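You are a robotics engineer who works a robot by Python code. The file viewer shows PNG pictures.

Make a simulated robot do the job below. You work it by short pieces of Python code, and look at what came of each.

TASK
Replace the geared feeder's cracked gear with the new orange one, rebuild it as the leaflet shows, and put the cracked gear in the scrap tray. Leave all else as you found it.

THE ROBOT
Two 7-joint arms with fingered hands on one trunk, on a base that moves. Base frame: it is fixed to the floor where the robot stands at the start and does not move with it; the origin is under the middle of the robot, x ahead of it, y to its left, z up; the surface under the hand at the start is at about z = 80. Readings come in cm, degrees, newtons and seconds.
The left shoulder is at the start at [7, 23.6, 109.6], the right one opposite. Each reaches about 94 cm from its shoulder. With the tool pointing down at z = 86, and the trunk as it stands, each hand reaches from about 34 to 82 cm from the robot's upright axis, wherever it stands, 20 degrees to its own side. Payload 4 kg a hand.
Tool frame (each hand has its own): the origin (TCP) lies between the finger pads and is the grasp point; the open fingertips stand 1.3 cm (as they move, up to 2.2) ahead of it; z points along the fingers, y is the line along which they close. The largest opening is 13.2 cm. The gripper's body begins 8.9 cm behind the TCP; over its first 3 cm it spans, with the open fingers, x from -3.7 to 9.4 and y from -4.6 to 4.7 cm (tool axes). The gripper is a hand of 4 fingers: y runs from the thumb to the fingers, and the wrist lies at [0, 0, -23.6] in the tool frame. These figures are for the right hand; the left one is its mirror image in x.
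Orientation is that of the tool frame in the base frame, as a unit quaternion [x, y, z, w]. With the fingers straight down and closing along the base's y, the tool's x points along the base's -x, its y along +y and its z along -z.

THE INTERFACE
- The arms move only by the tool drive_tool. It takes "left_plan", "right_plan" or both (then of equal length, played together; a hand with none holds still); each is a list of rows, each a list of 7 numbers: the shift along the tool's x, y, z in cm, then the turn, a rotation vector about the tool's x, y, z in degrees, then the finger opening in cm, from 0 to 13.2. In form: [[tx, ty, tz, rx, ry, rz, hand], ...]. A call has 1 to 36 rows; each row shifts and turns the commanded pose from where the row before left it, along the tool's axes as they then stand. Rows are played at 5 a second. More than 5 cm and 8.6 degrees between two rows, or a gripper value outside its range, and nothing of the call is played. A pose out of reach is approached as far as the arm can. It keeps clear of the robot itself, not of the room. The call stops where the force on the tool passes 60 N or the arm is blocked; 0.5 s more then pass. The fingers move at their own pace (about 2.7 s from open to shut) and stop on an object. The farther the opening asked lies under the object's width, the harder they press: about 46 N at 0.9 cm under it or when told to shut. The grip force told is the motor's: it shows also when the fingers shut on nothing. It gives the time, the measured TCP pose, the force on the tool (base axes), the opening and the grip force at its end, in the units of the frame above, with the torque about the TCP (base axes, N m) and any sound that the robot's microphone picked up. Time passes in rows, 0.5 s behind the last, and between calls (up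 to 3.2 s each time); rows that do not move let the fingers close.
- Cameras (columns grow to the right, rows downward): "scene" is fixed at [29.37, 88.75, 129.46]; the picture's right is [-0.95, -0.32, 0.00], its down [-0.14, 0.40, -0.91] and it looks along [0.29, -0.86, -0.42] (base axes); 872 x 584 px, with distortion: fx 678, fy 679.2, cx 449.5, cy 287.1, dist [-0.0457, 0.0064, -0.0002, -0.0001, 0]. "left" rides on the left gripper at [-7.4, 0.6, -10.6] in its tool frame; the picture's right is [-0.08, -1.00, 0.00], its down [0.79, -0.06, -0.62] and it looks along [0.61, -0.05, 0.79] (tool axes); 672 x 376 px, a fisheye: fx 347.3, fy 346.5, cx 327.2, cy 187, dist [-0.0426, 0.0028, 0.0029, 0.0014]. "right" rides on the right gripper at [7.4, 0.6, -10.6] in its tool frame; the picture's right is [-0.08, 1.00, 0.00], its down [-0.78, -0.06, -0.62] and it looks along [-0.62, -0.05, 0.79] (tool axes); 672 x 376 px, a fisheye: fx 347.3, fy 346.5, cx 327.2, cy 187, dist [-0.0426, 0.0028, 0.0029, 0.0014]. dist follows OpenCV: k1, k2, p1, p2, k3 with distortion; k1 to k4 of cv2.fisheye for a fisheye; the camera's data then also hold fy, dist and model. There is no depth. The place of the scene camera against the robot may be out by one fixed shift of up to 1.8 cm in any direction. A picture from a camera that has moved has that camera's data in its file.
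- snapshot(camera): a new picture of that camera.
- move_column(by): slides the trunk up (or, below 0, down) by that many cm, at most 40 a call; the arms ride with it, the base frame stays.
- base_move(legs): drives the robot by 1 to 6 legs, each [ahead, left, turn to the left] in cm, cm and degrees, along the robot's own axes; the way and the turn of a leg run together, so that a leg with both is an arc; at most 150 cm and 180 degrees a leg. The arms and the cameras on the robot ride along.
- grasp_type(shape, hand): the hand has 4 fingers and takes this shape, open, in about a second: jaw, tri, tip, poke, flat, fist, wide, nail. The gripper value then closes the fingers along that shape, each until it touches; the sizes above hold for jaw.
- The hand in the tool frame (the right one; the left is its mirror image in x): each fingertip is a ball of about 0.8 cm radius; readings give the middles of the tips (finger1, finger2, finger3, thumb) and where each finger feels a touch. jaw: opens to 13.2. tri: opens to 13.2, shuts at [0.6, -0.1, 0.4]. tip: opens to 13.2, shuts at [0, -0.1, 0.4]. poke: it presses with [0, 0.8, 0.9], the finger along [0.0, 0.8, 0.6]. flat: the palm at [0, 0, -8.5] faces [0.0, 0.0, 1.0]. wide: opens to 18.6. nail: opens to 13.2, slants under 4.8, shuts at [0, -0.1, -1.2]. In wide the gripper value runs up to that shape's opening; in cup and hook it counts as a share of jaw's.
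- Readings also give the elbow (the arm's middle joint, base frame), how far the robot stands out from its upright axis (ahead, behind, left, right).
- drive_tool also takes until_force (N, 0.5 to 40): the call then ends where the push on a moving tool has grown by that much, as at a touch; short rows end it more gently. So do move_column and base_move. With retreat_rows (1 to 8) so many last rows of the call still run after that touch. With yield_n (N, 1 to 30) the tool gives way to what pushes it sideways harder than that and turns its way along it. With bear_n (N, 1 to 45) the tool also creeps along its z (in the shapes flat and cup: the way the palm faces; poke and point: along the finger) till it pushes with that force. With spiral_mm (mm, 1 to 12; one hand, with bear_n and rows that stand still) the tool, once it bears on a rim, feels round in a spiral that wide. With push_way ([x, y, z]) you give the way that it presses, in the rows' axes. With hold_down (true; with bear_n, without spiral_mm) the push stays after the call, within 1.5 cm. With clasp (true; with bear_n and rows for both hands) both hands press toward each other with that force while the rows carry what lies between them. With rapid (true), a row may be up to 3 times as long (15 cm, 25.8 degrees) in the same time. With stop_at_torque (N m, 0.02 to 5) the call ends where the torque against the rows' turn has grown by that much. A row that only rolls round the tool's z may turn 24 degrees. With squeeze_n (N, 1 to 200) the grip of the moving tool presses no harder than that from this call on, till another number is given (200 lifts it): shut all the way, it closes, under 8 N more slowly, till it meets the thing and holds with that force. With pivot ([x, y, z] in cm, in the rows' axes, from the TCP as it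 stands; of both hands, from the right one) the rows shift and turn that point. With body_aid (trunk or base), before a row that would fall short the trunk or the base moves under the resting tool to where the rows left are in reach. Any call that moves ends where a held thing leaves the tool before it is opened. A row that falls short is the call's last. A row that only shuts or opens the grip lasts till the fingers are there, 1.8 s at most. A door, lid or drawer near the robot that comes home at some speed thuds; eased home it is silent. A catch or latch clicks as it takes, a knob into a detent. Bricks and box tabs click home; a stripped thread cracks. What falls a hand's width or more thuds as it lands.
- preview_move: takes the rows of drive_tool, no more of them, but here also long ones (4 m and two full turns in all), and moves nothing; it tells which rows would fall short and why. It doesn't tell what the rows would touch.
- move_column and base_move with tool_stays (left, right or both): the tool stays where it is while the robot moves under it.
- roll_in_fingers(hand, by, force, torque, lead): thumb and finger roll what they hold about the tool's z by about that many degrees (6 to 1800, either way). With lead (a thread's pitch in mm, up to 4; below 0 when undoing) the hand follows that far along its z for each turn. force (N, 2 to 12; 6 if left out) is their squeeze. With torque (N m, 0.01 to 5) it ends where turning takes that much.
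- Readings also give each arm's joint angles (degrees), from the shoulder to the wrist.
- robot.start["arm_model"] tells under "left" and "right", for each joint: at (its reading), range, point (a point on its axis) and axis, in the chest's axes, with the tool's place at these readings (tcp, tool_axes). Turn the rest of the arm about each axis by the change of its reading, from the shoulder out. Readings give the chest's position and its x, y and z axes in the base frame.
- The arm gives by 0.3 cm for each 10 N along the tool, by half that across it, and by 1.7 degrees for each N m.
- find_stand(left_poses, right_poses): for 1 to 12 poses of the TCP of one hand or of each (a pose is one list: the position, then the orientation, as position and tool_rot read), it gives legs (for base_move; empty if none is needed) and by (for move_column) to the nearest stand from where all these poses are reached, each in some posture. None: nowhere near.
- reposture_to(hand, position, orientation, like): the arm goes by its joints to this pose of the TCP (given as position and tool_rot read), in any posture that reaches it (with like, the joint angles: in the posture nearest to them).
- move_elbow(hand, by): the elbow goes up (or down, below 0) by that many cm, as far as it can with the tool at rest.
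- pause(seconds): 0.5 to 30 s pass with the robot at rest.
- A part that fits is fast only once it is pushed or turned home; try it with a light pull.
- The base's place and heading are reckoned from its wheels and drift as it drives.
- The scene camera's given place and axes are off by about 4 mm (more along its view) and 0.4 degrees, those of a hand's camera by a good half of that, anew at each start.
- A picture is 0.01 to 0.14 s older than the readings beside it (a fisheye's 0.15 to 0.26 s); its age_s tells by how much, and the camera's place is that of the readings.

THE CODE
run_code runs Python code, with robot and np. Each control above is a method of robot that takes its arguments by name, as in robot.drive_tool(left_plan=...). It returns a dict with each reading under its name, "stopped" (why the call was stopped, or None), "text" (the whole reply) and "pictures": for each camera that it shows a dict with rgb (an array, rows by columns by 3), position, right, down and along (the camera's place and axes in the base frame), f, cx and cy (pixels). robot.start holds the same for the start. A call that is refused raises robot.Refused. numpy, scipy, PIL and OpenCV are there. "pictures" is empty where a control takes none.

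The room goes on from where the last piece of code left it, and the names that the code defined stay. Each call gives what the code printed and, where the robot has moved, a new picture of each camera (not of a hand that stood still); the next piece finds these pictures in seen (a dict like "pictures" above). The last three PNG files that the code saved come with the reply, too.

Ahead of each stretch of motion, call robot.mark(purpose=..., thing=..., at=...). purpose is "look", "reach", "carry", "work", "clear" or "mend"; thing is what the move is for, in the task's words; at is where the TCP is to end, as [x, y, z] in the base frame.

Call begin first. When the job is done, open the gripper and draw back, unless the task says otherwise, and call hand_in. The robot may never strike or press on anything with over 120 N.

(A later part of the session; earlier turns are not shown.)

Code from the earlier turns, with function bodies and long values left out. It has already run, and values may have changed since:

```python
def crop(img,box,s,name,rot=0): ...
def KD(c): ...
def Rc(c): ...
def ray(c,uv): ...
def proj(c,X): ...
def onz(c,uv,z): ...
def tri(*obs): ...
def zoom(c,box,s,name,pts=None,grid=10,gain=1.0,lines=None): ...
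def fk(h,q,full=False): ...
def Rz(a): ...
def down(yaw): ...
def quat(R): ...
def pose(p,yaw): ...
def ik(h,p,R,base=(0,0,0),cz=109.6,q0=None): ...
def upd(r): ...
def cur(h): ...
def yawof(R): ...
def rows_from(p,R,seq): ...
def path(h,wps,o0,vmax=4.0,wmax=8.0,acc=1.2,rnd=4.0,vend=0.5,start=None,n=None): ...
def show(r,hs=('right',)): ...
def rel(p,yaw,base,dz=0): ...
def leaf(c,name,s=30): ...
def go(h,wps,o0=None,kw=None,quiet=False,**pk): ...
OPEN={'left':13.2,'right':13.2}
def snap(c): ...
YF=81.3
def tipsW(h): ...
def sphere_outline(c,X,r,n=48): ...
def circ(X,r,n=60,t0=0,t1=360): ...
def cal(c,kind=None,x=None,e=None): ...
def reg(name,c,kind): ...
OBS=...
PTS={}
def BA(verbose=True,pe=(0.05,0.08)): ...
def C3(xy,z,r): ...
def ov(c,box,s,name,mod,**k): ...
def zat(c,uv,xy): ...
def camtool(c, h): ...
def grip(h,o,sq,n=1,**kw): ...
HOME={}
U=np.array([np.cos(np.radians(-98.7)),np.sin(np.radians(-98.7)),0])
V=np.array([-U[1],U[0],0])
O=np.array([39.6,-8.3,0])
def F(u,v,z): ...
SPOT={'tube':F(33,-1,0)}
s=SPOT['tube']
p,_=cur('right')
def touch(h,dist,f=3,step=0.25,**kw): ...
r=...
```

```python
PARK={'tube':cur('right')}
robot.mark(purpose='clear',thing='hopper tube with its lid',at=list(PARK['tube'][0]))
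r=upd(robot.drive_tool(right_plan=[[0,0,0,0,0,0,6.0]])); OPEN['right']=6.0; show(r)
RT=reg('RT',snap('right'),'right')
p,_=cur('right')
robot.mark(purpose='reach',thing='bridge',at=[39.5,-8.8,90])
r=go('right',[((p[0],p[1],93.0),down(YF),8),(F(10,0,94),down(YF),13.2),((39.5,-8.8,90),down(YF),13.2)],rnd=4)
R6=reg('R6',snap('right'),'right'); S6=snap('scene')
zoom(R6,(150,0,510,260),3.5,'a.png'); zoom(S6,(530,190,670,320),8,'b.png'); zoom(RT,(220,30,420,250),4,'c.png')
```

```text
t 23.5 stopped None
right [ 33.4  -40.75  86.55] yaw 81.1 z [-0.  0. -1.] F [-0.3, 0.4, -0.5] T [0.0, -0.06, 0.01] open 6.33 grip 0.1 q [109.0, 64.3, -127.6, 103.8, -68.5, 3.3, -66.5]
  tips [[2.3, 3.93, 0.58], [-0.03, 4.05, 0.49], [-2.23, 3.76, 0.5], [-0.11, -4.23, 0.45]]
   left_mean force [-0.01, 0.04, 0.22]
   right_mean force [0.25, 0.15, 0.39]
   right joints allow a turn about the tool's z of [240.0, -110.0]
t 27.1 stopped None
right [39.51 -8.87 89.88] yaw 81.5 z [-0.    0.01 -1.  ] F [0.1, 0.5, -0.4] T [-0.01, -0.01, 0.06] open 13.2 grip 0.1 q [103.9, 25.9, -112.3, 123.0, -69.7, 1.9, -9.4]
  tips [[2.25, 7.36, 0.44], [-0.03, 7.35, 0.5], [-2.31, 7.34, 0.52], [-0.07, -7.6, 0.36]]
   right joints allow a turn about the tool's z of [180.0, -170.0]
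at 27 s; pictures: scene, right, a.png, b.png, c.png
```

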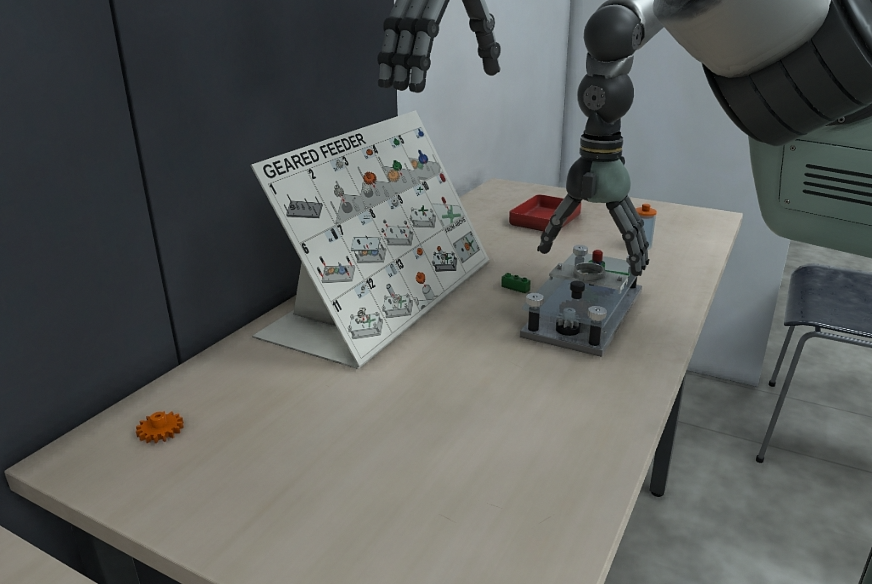

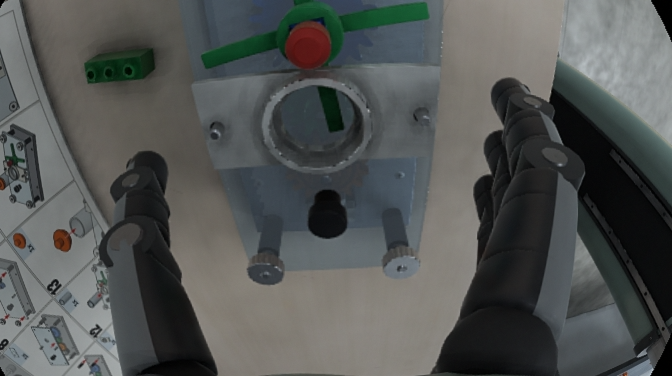

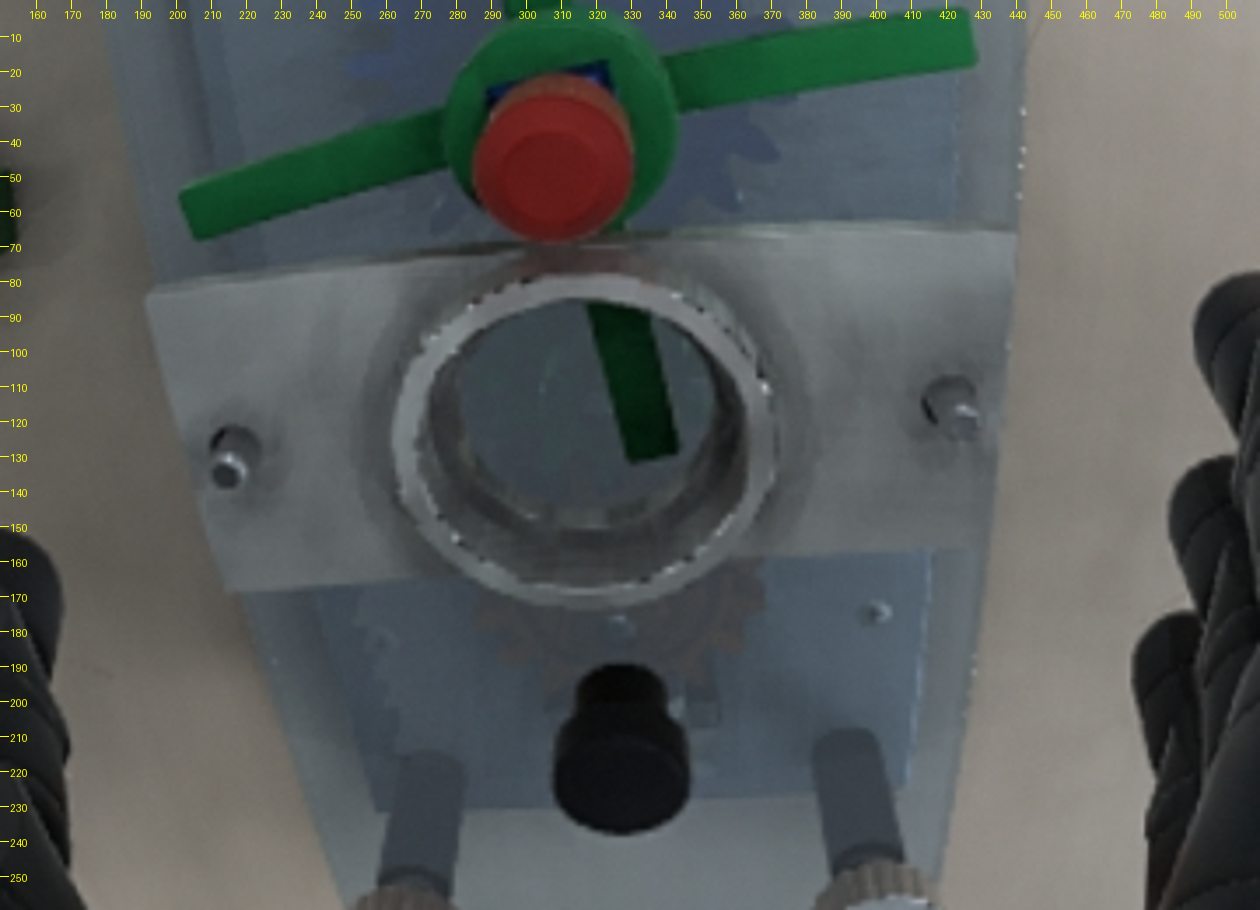

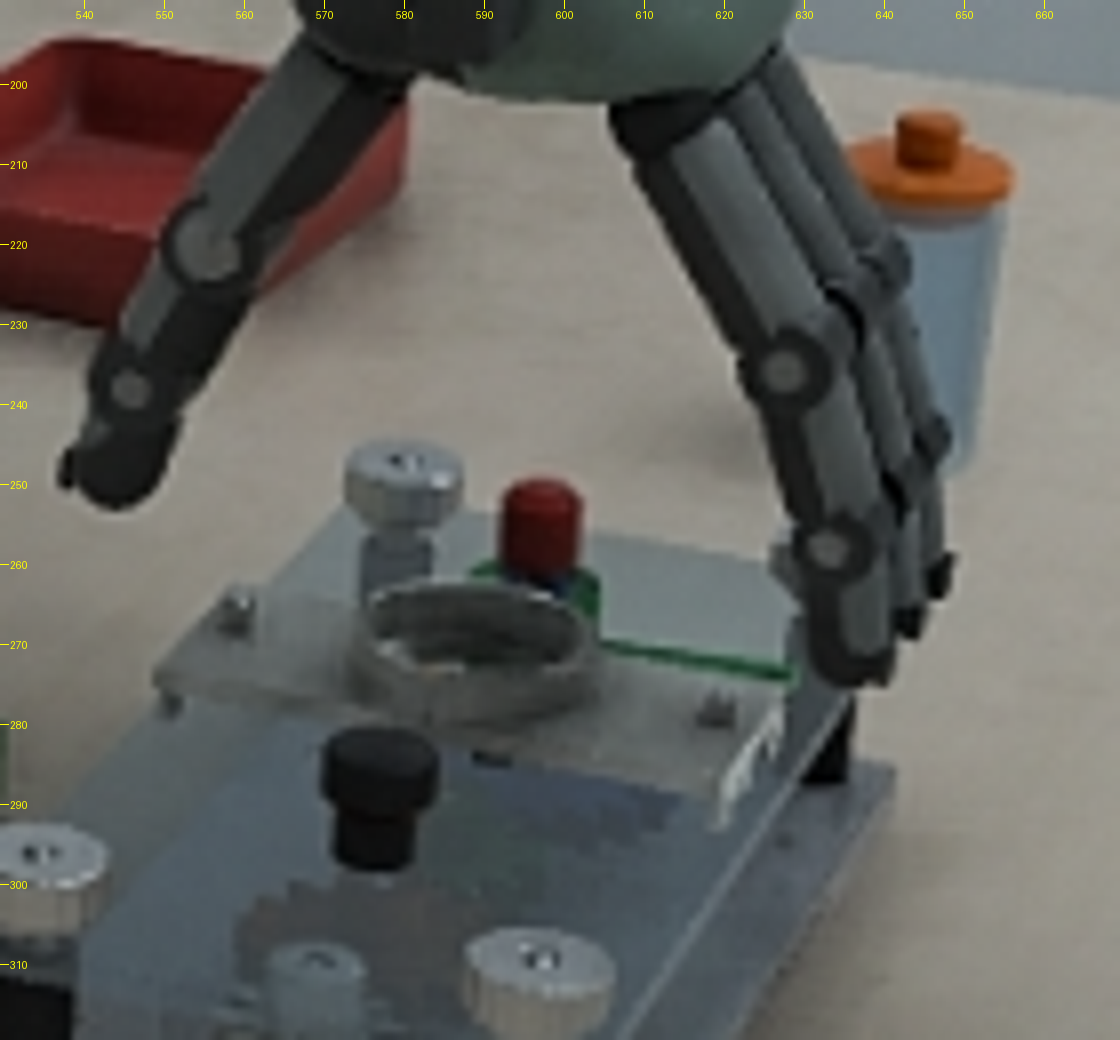

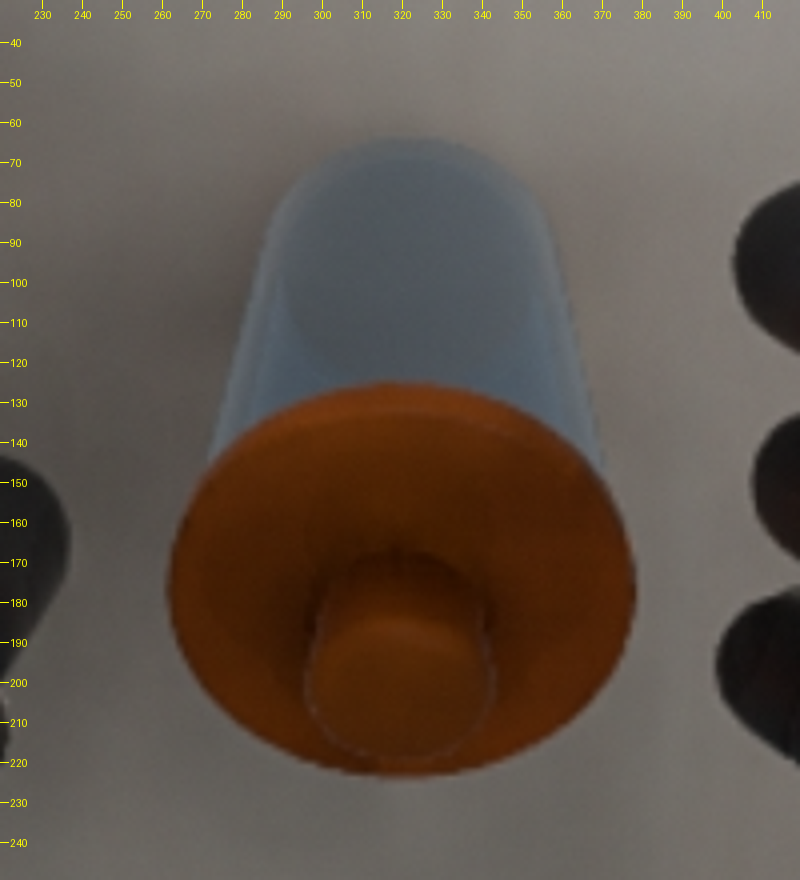

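```python
zoom(R6,(235,170,435,295),6,'a.png')
OBS['A']['R6']=(266,271.3); OBS['B']['R6']=(402.3,267.5)
OBS['dowF']['R6']=(213.5,134.5); OBS['dowN']['R6']=(426,119)
OBS['cap']['R6']=(306.8,50); OBS['armF']['R6']=(202.7,61.8); OBS['scrB']['R6']=(399.7,174.3)
OBS['knob']={'R6':(327,223.3),'S':(577,283.3),'L1':(479,84)}
BA()
c=cal(R6)
for n,uv in {'br1':(191,84.5),'br2':(439.5,66),'br3':(214,168.5),'br4':(431,156)}.items():
    X=onz(c,uv,86.65); print(n,X,(X-O)@U,(X-O)@V)
for n in PTS: print(n,'u %.2f v %.2f'%((PTS[n]-O)@U,(PTS[n]-O)@V))
```

```text
R2 rms 0.31 []
R3 rms 0.28 []
   known R3 [0.6 0.1]
   known R3 [0.6 0.8]
   known R3 [0.5 0.7]
   known R3 [-1.1  2.1]
L1 rms 0.36 []
R6 rms 0.70 [('A', [-0.6, 2.2])]
S rms 0.31 []
   known S [0.2 1.2]
   known S [-0.1  0.4]
{'right': array([ 0.16,  0.24,  0.07,  0.02, -0.09, -0.09]), 'left': array([-0.02, -0.08, -0.08,  0.1 , -0.01, -0.01]), 'scene': array([ 0.42,  0.22,  0.3 , -0.05, -0.11,  0.16])}
A [45.75  1.48 86.57]
B [36.69  2.88 86.58]
C [ 42.55 -19.52  86.58]
D [ 33.49 -18.13  86.59]
dowF [44.28 -9.58 87.24]
dowN [34.76 -8.06 87.12]
lidknob [39.52 -8.84 95.12]
br1 [ 44.67 -12.01  86.58]
br2 [ 33.71 -10.41  86.72]
br3 [45.41 -7.27 86.57]
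br4 [34.41 -5.65 86.63]
cap [ 38.96 -12.71  88.81]
armF [ 44.13 -12.72  85.74]
scrB [35.68 -0.8  81.35]
knob [40.45 -3.05 87.37]
br1 [ 44.69 -12.06  86.65] 2.950162831338503 5.595681614327362
br2 [ 33.77 -10.37  86.65] 2.9284704190409196 -5.451143026617855
br3 [45.42 -7.41 86.65] -1.7558916800299762 5.614164358073922
br4 [34.52 -5.69 86.65] -1.8118921168002724 -5.415119170411272
A u -10.60 v 4.60
B u -10.61 v -4.57
C u 10.65 v 4.62
D u 10.64 v -4.56
dowF u 0.56 v 4.82
dowN u 0.49 v -4.82
lidknob u 0.55 v 0.00
br1 u 2.91 v 5.57
br2 u 2.98 v -5.50
br3 u -1.90 v 5.59
br4 u -1.83 v -5.53
cap u 4.45 v 0.03
armF u 3.68 v 5.14
scrB u -6.82 v -5.00
knob u -5.32 v 0.04
at 27 s; pictures: a.png
```

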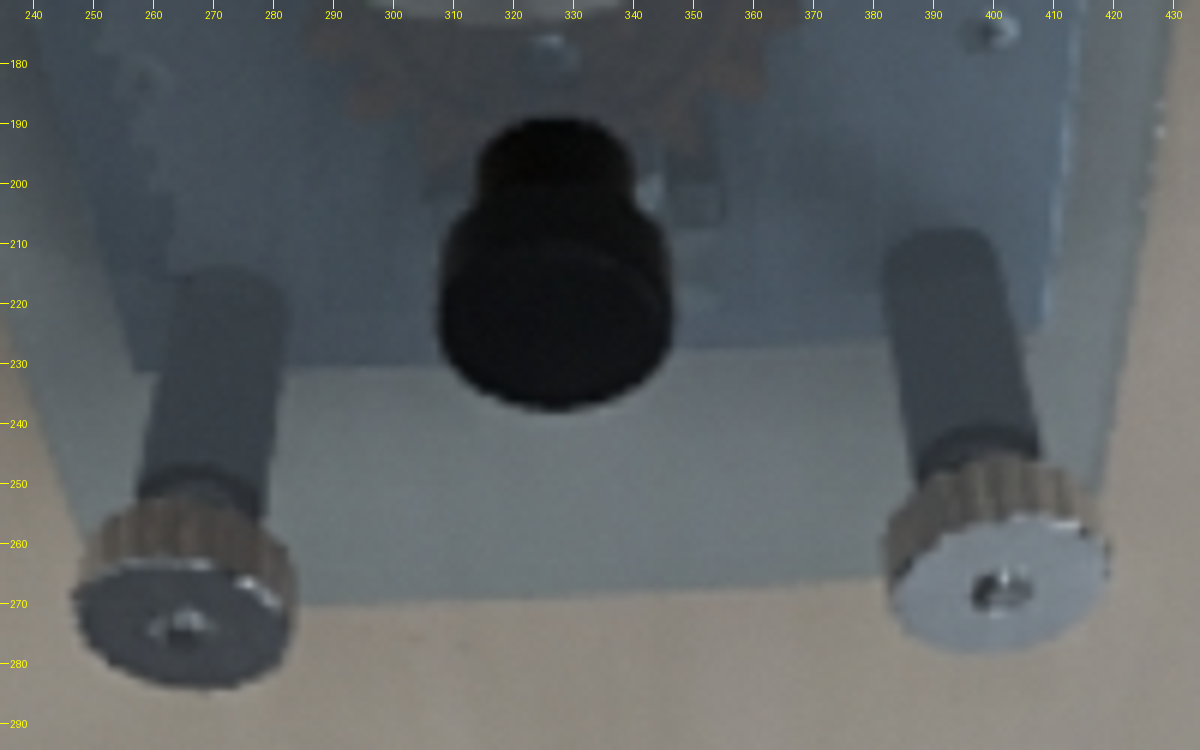

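```python
OBS['A']['R6']=(265.3,274); OBS['B']['R6']=(401.3,268)
g=F(0.55,-0.02,86.7)
robot.mark(purpose='reach',thing='bridge',at=list(g))
r=go('right',[(g,down(YF),12.4)],kw=dict(until_force=5))
if r['stopped'] is None:
    r=grip('right',0,16,n=4)
    R7=reg('R7',snap('right'),'right'); print(camtool(R7,'right')[0])
    zoom(snap('scene'),(530,200,670,330),8,'b.png')
```

```text
t 28.9 stopped None
right [39.47 -8.82 86.65] yaw 81.1 z [-0. -0. -1.] F [-0.4, 0.9, 0.8] T [0.04, -0.02, -0.02] open 12.33 grip 0.1 q [100.1, 24.6, -114.4, 120.9, -68.3, -2.3, -10.0]
  tips [[2.36, 6.96, 0.57], [0.0, 6.88, 0.56], [-2.29, 6.94, 0.6], [0.01, -6.99, 0.37]]
   right joints allow a turn about the tool's z of [180.0, -170.0]
t 30.6 stopped None
right [39.46 -8.82 86.69] yaw 81.1 z [-0. -0. -1.] F [0.4, -0.6, -0.2] T [0.03, -0.02, -0.02] open 10.59 grip 15.9 q [100.2, 24.7, -114.4, 121.0, -68.3, -2.4, -10.0]
  tips [[2.31, 6.02, 0.49], [0.01, 6.06, 0.5], [-2.3, 6.0, 0.54], [0.01, -6.44, 0.39]]
   left_mean force [0.14, 0.07, -0.08]
   right_mean force [-0.36, -0.04, 0.02]
   right_touch [[2.32, 5.39, 0.58], [0.0, 5.42, 0.48], [-2.31, 5.37, 0.53], [0.04, -5.75, 0.39]]
   right joints allow a turn about the tool's z of [180.0, -170.0]
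[39.46 -8.63 86.75]
at 31 s; pictures: scene, right, b.png
```

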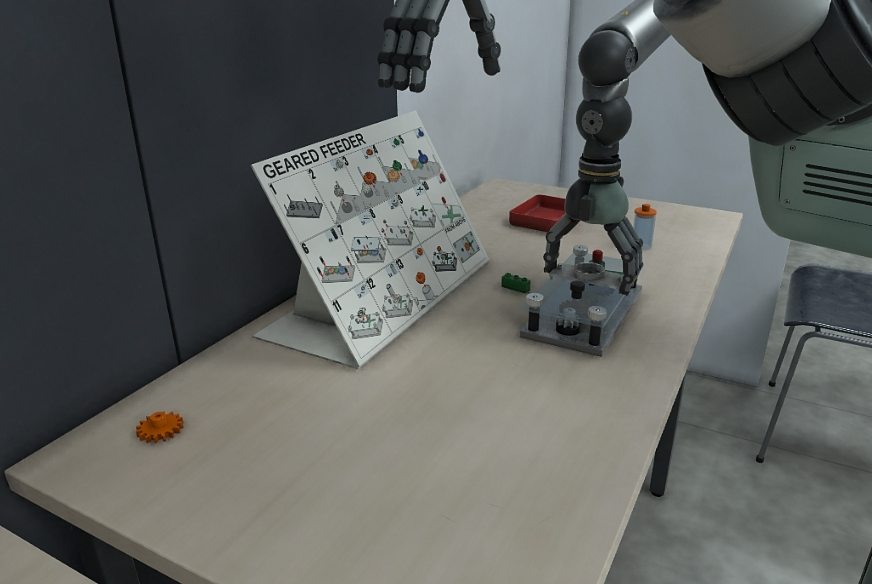

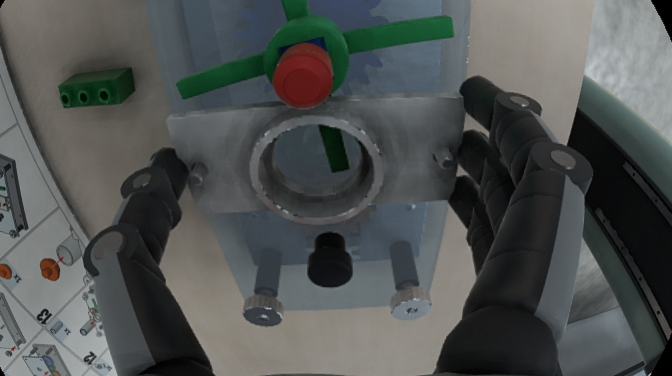

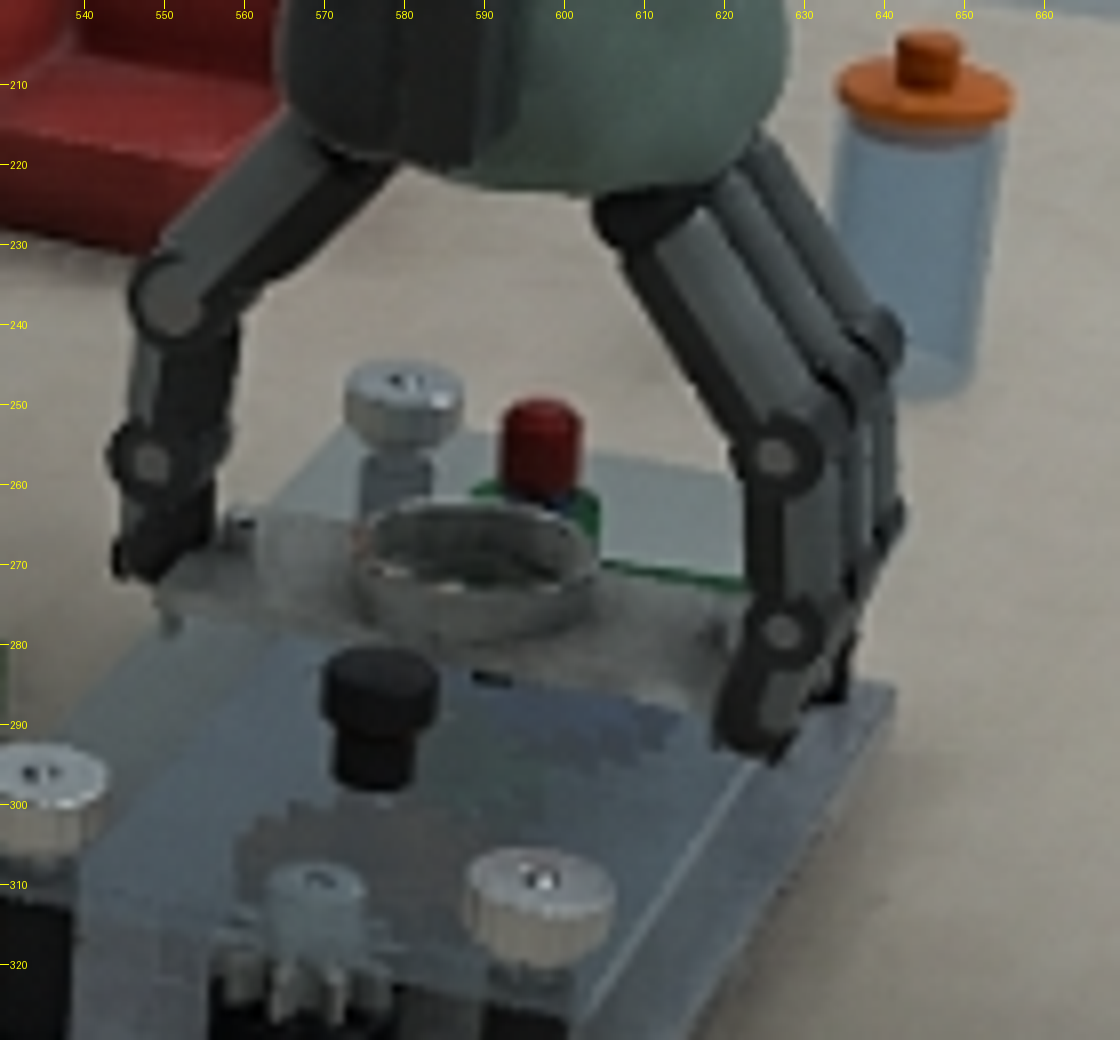

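```python
HOME['bridge']=cur('right')
robot.mark(purpose='work',thing='bridge',at=[39.46,-8.82,89.5])
r=upd(robot.drive_tool(right_plan=[[0,0,-0.2,0,0,0,0]]*4+[[0,0,-0.4,0,0,0,0]]*5,until_force=14)); show(r)
R8=reg('R8',snap('right'),'right')
zoom(snap('scene'),(530,190,670,320),8,'b.png')
```

```text
t 32.8 stopped None
right [39.62 -8.8  89.6 ] yaw 81.0 z [-0. -0. -1.] F [0.2, 0.0, -0.1] T [0.0, 0.01, 0.05] open 10.55 grip 15.9 q [103.7, 25.3, -112.8, 122.9, -69.6, 1.3, -8.5]
  tips [[2.31, 6.02, 0.49], [0.01, 6.06, 0.5], [-2.3, 6.0, 0.54], [0.01, -6.44, 0.39]]
   right_touch [[2.27, 5.39, 0.53], [-0.04, 5.43, 0.44], [-2.27, 5.5, 0.5], [-0.02, -5.85, 0.39]]
   right joints allow a turn about the tool's z of [180.0, -170.0]
at 33 s; pictures: scene, right, b.png
```

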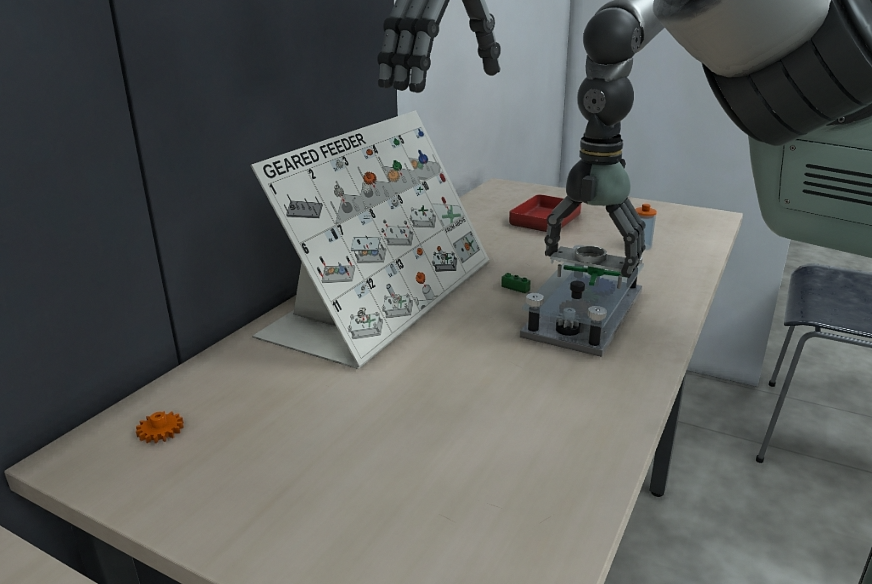

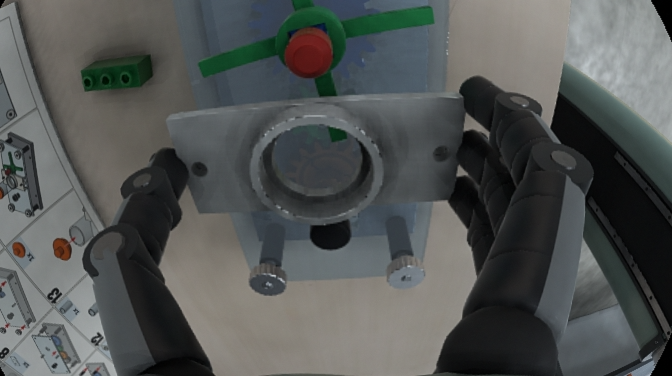

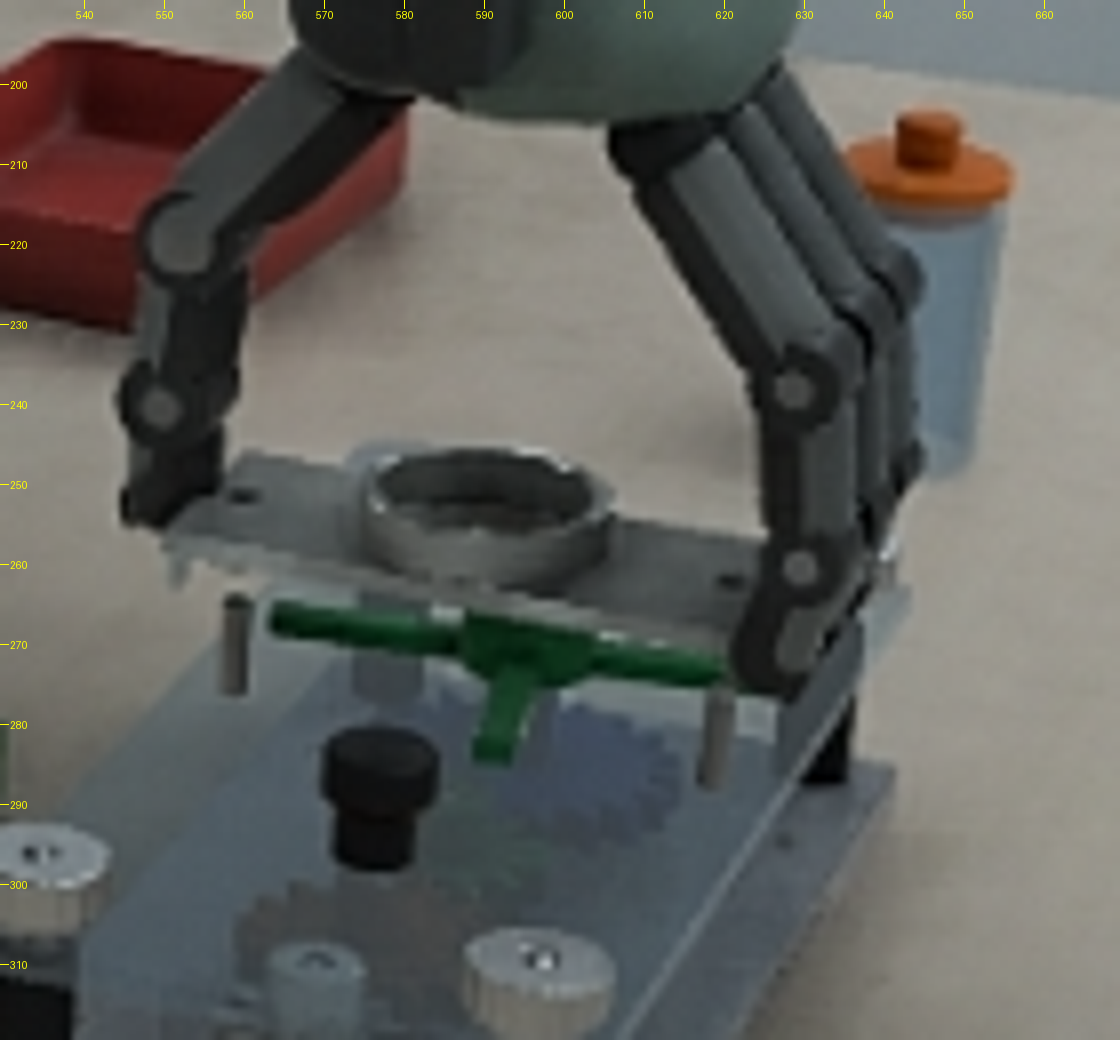

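```python
s=F(21,-1,0); p,_=cur('right')
robot.mark(purpose='carry',thing='bridge',at=list(s+[0,0,81.6]))
r=go('right',[((p[0],p[1],92.5),down(YF),0),(F(20,-1,92),down(YF),0),(s+[0,0,82.5],down(YF),0)],rnd=3.5)
if r['stopped'] is None: r=touch('right',1.4,2.5,0.2)
R9=reg('R9',snap('right'),'right')
zoom(snap('scene'),(560,170,700,300),7,'b.png',grid=10)
```

```text
t 36.2 stopped None
right [ 35.49 -28.98  82.5 ] yaw 81.5 z [ 0.01 -0.   -1.  ] F [0.1, 0.1, -0.3] T [0.01, 0.0, -0.01] open 10.55 grip 16.5 q [99.9, 54.1, -123.7, 114.6, -63.9, -5.4, -46.8]
  tips [[2.31, 6.02, 0.49], [0.01, 6.06, 0.5], [-2.3, 6.0, 0.54], [0.01, -6.44, 0.39]]
   right_touch [[2.27, 5.39, 0.52], [0.08, 5.35, 0.5], [-2.29, 5.36, 0.45], [0.0, -5.8, 0.31]]
   right joints allow a turn about the tool's z of [220.0, -130.0]
t 38.2 stopped stopped in row 7 (right hand): the force on the tool changed by as much as was asked; the commanded pose now lies on the row's line, as far along as the tool got
right [ 35.66 -28.88  81.54] yaw 81.6 z [ 0.01 -0.   -1.  ] F [0.1, -0.3, 1.1] T [0.02, 0.04, -0.01] open 10.55 grip 16.0 q [98.5, 53.5, -123.8, 113.6, -62.9, -6.2, -47.1]
  tips [[2.31, 6.02, 0.49], [0.01, 6.06, 0.5], [-2.28, 6.0, 0.56], [0.01, -6.44, 0.39]]
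   right_touch [[2.29, 5.4, 0.51], [-0.03, 5.41, 0.51], [-2.35, 5.35, 0.55], [0.05, -5.84, 0.24]]
   right joints allow a turn about the tool's z of [220.0, -130.0]
   stopped in row 7 (right hand) the force on the tool changed by as much as was asked; the commanded pose now lies on the row's line, as far along as the tool got
at 38 s; pictures: scene, right, b.png
```

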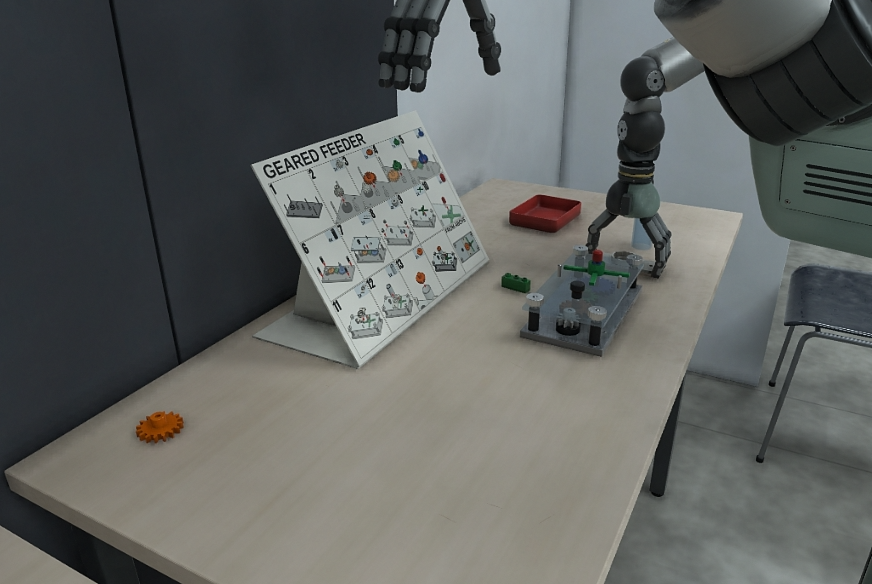

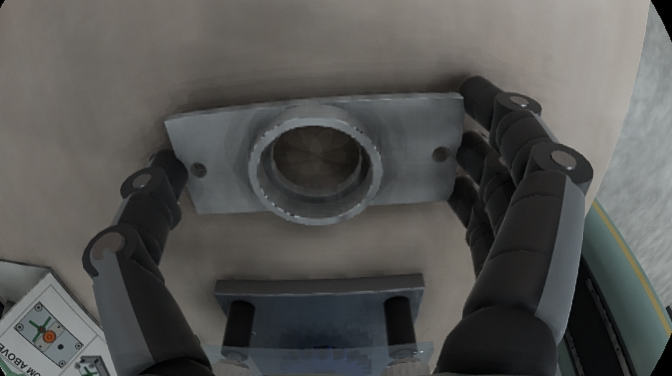

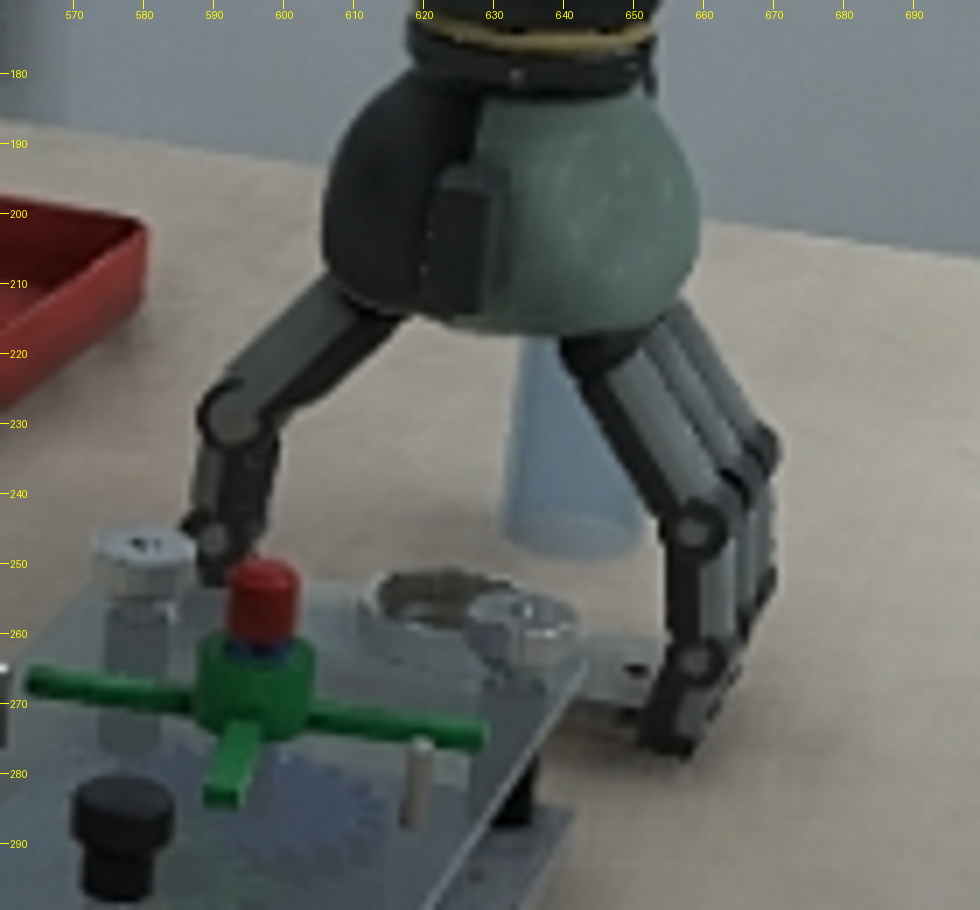

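```python
PARK['bridge']=cur('right')
robot.mark(purpose='clear',thing='bridge',at=list(PARK['bridge'][0]))
def release(h,o):
    r=upd(robot.drive_tool(**{h+'_plan':[[0,0,0,0,0,0,o]]})); OPEN[h]=o; show(r,(h,)); return r
r=release('right',12.4)
RB=reg('RB',snap('right'),'right')
p,_=cur('right')
robot.mark(purpose='reach',thing='red cap',at=list(F(4.45,0,93)))
r=go('right',[((p[0],p[1],92.0),down(YF),13.2),(F(4.45,0,93),down(YF),13.2)],rnd=5)
r=upd(robot.grasp_type(shape='tip',hand='right')); show(r); OPEN['right']=13.2
R10=reg('R10',snap('right'),'right')
zoom(snap('scene'),(520,130,700,320),6,'b.png',grid=10)
```

```text
t 39.6 stopped None
right [ 35.61 -28.9   81.54] yaw 81.6 z [ 0.01 -0.   -1.  ] F [0.2, 0.4, -0.1] T [-0.02, 0.04, 0.0] open 12.4 grip 0.2 q [98.5, 53.7, -123.8, 113.8, -62.9, -6.3, -47.2]
  tips [[2.28, 7.0, 0.54], [-0.09, 6.92, 0.62], [-2.28, 7.03, 0.56], [0.04, -7.23, 0.39]]
   left_mean force [-0.12, -0.15, -0.22]
   right_mean force [-0.01, -0.04, 0.17]
   right joints allow a turn about the tool's z of [220.0, -130.0]
t 42.2 stopped None
right [ 38.74 -12.62  92.92] yaw 81.1 z [-0. -0. -1.] F [0.2, -0.2, -0.3] T [0.03, -0.04, -0.02] open 13.12 grip 0.0 q [109.9, 32.2, -113.5, 125.8, -70.3, 6.1, -12.6]
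  tips [[2.23, 7.37, 0.52], [0.0, 7.42, 0.54], [-2.32, 7.39, 0.46], [-0.03, -7.6, 0.35]]
   right joints allow a turn about the tool's z of [180.0, -160.0]
t 43.1 stopped None
right [ 38.74 -12.64  92.92] yaw 81.1 z [-0. -0. -1.] F [-0.7, 0.4, 0.6] T [0.03, 0.0, -0.01] open 13.12 grip 0.0 q [109.9, 32.2, -113.6, 125.8, -70.3, 6.1, -12.6]
  tips [[2.35, 10.06, -1.09], [0.0, 7.42, 0.54], [-2.3, 10.02, -0.96], [-0.03, -7.6, 0.35]]
at 43 s; pictures: scene, right, b.png
```

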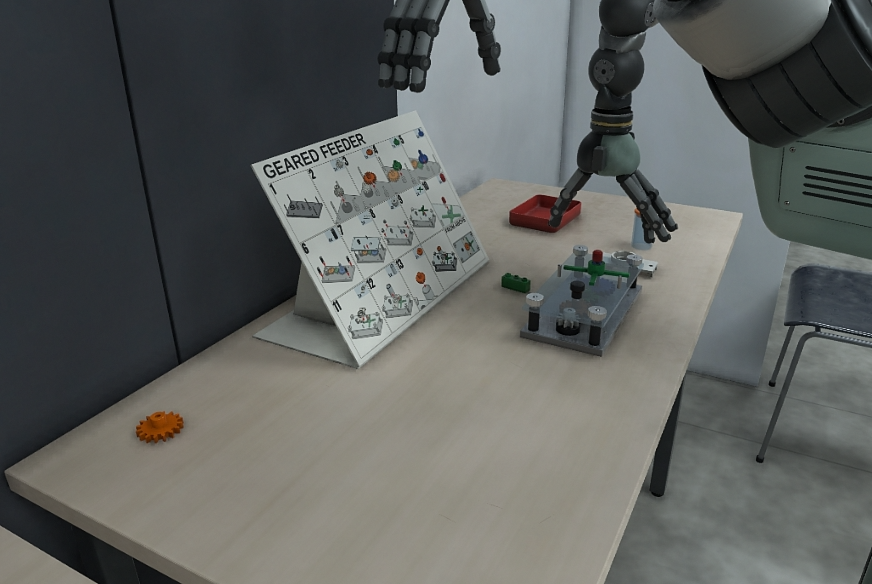

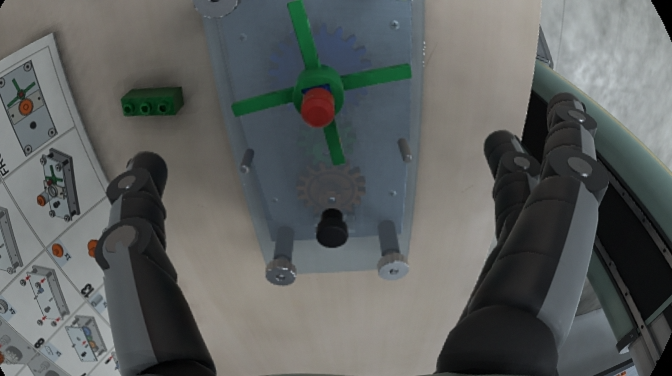

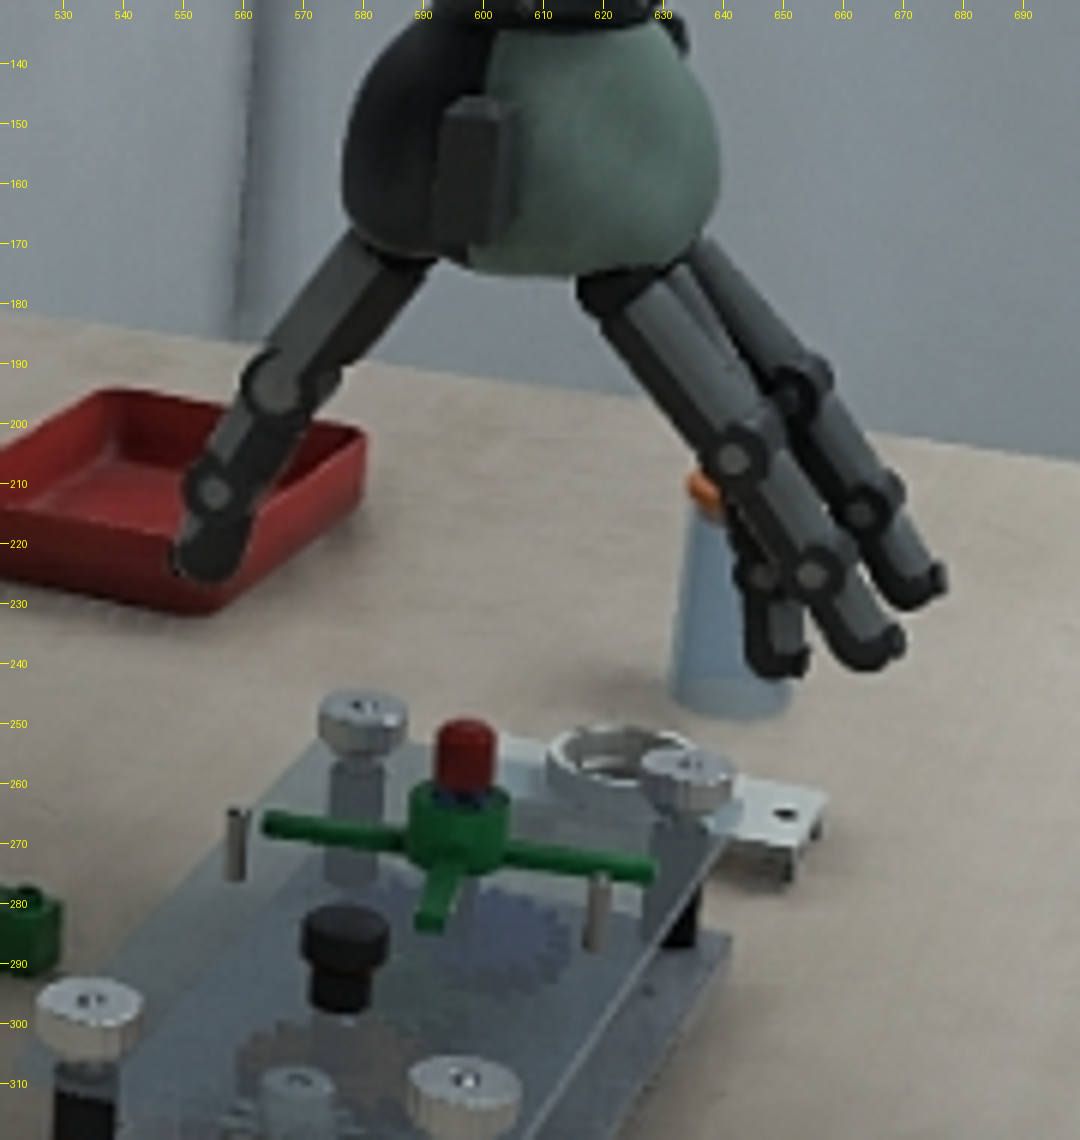

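```python
CP=PTS['cap'][:2]
mod=[C3(CP,88.8,0.55),C3(CP,88.55,0.8),C3(CP,87.2,0.8),C3(CP,86.8,1.3),C3(CP,85.3,1.3)]
ov(R10,(225,0,425,175),6,'a.png',mod); ov(R7,(250,0,370,125),9,'b.png',mod)
S10=snap('scene'); S10['kind']='scene'; ov(S10,(550,240,640,305),12,'c.png',mod)
```

```text
at 43 s; pictures: a.png, b.png, c.png
```

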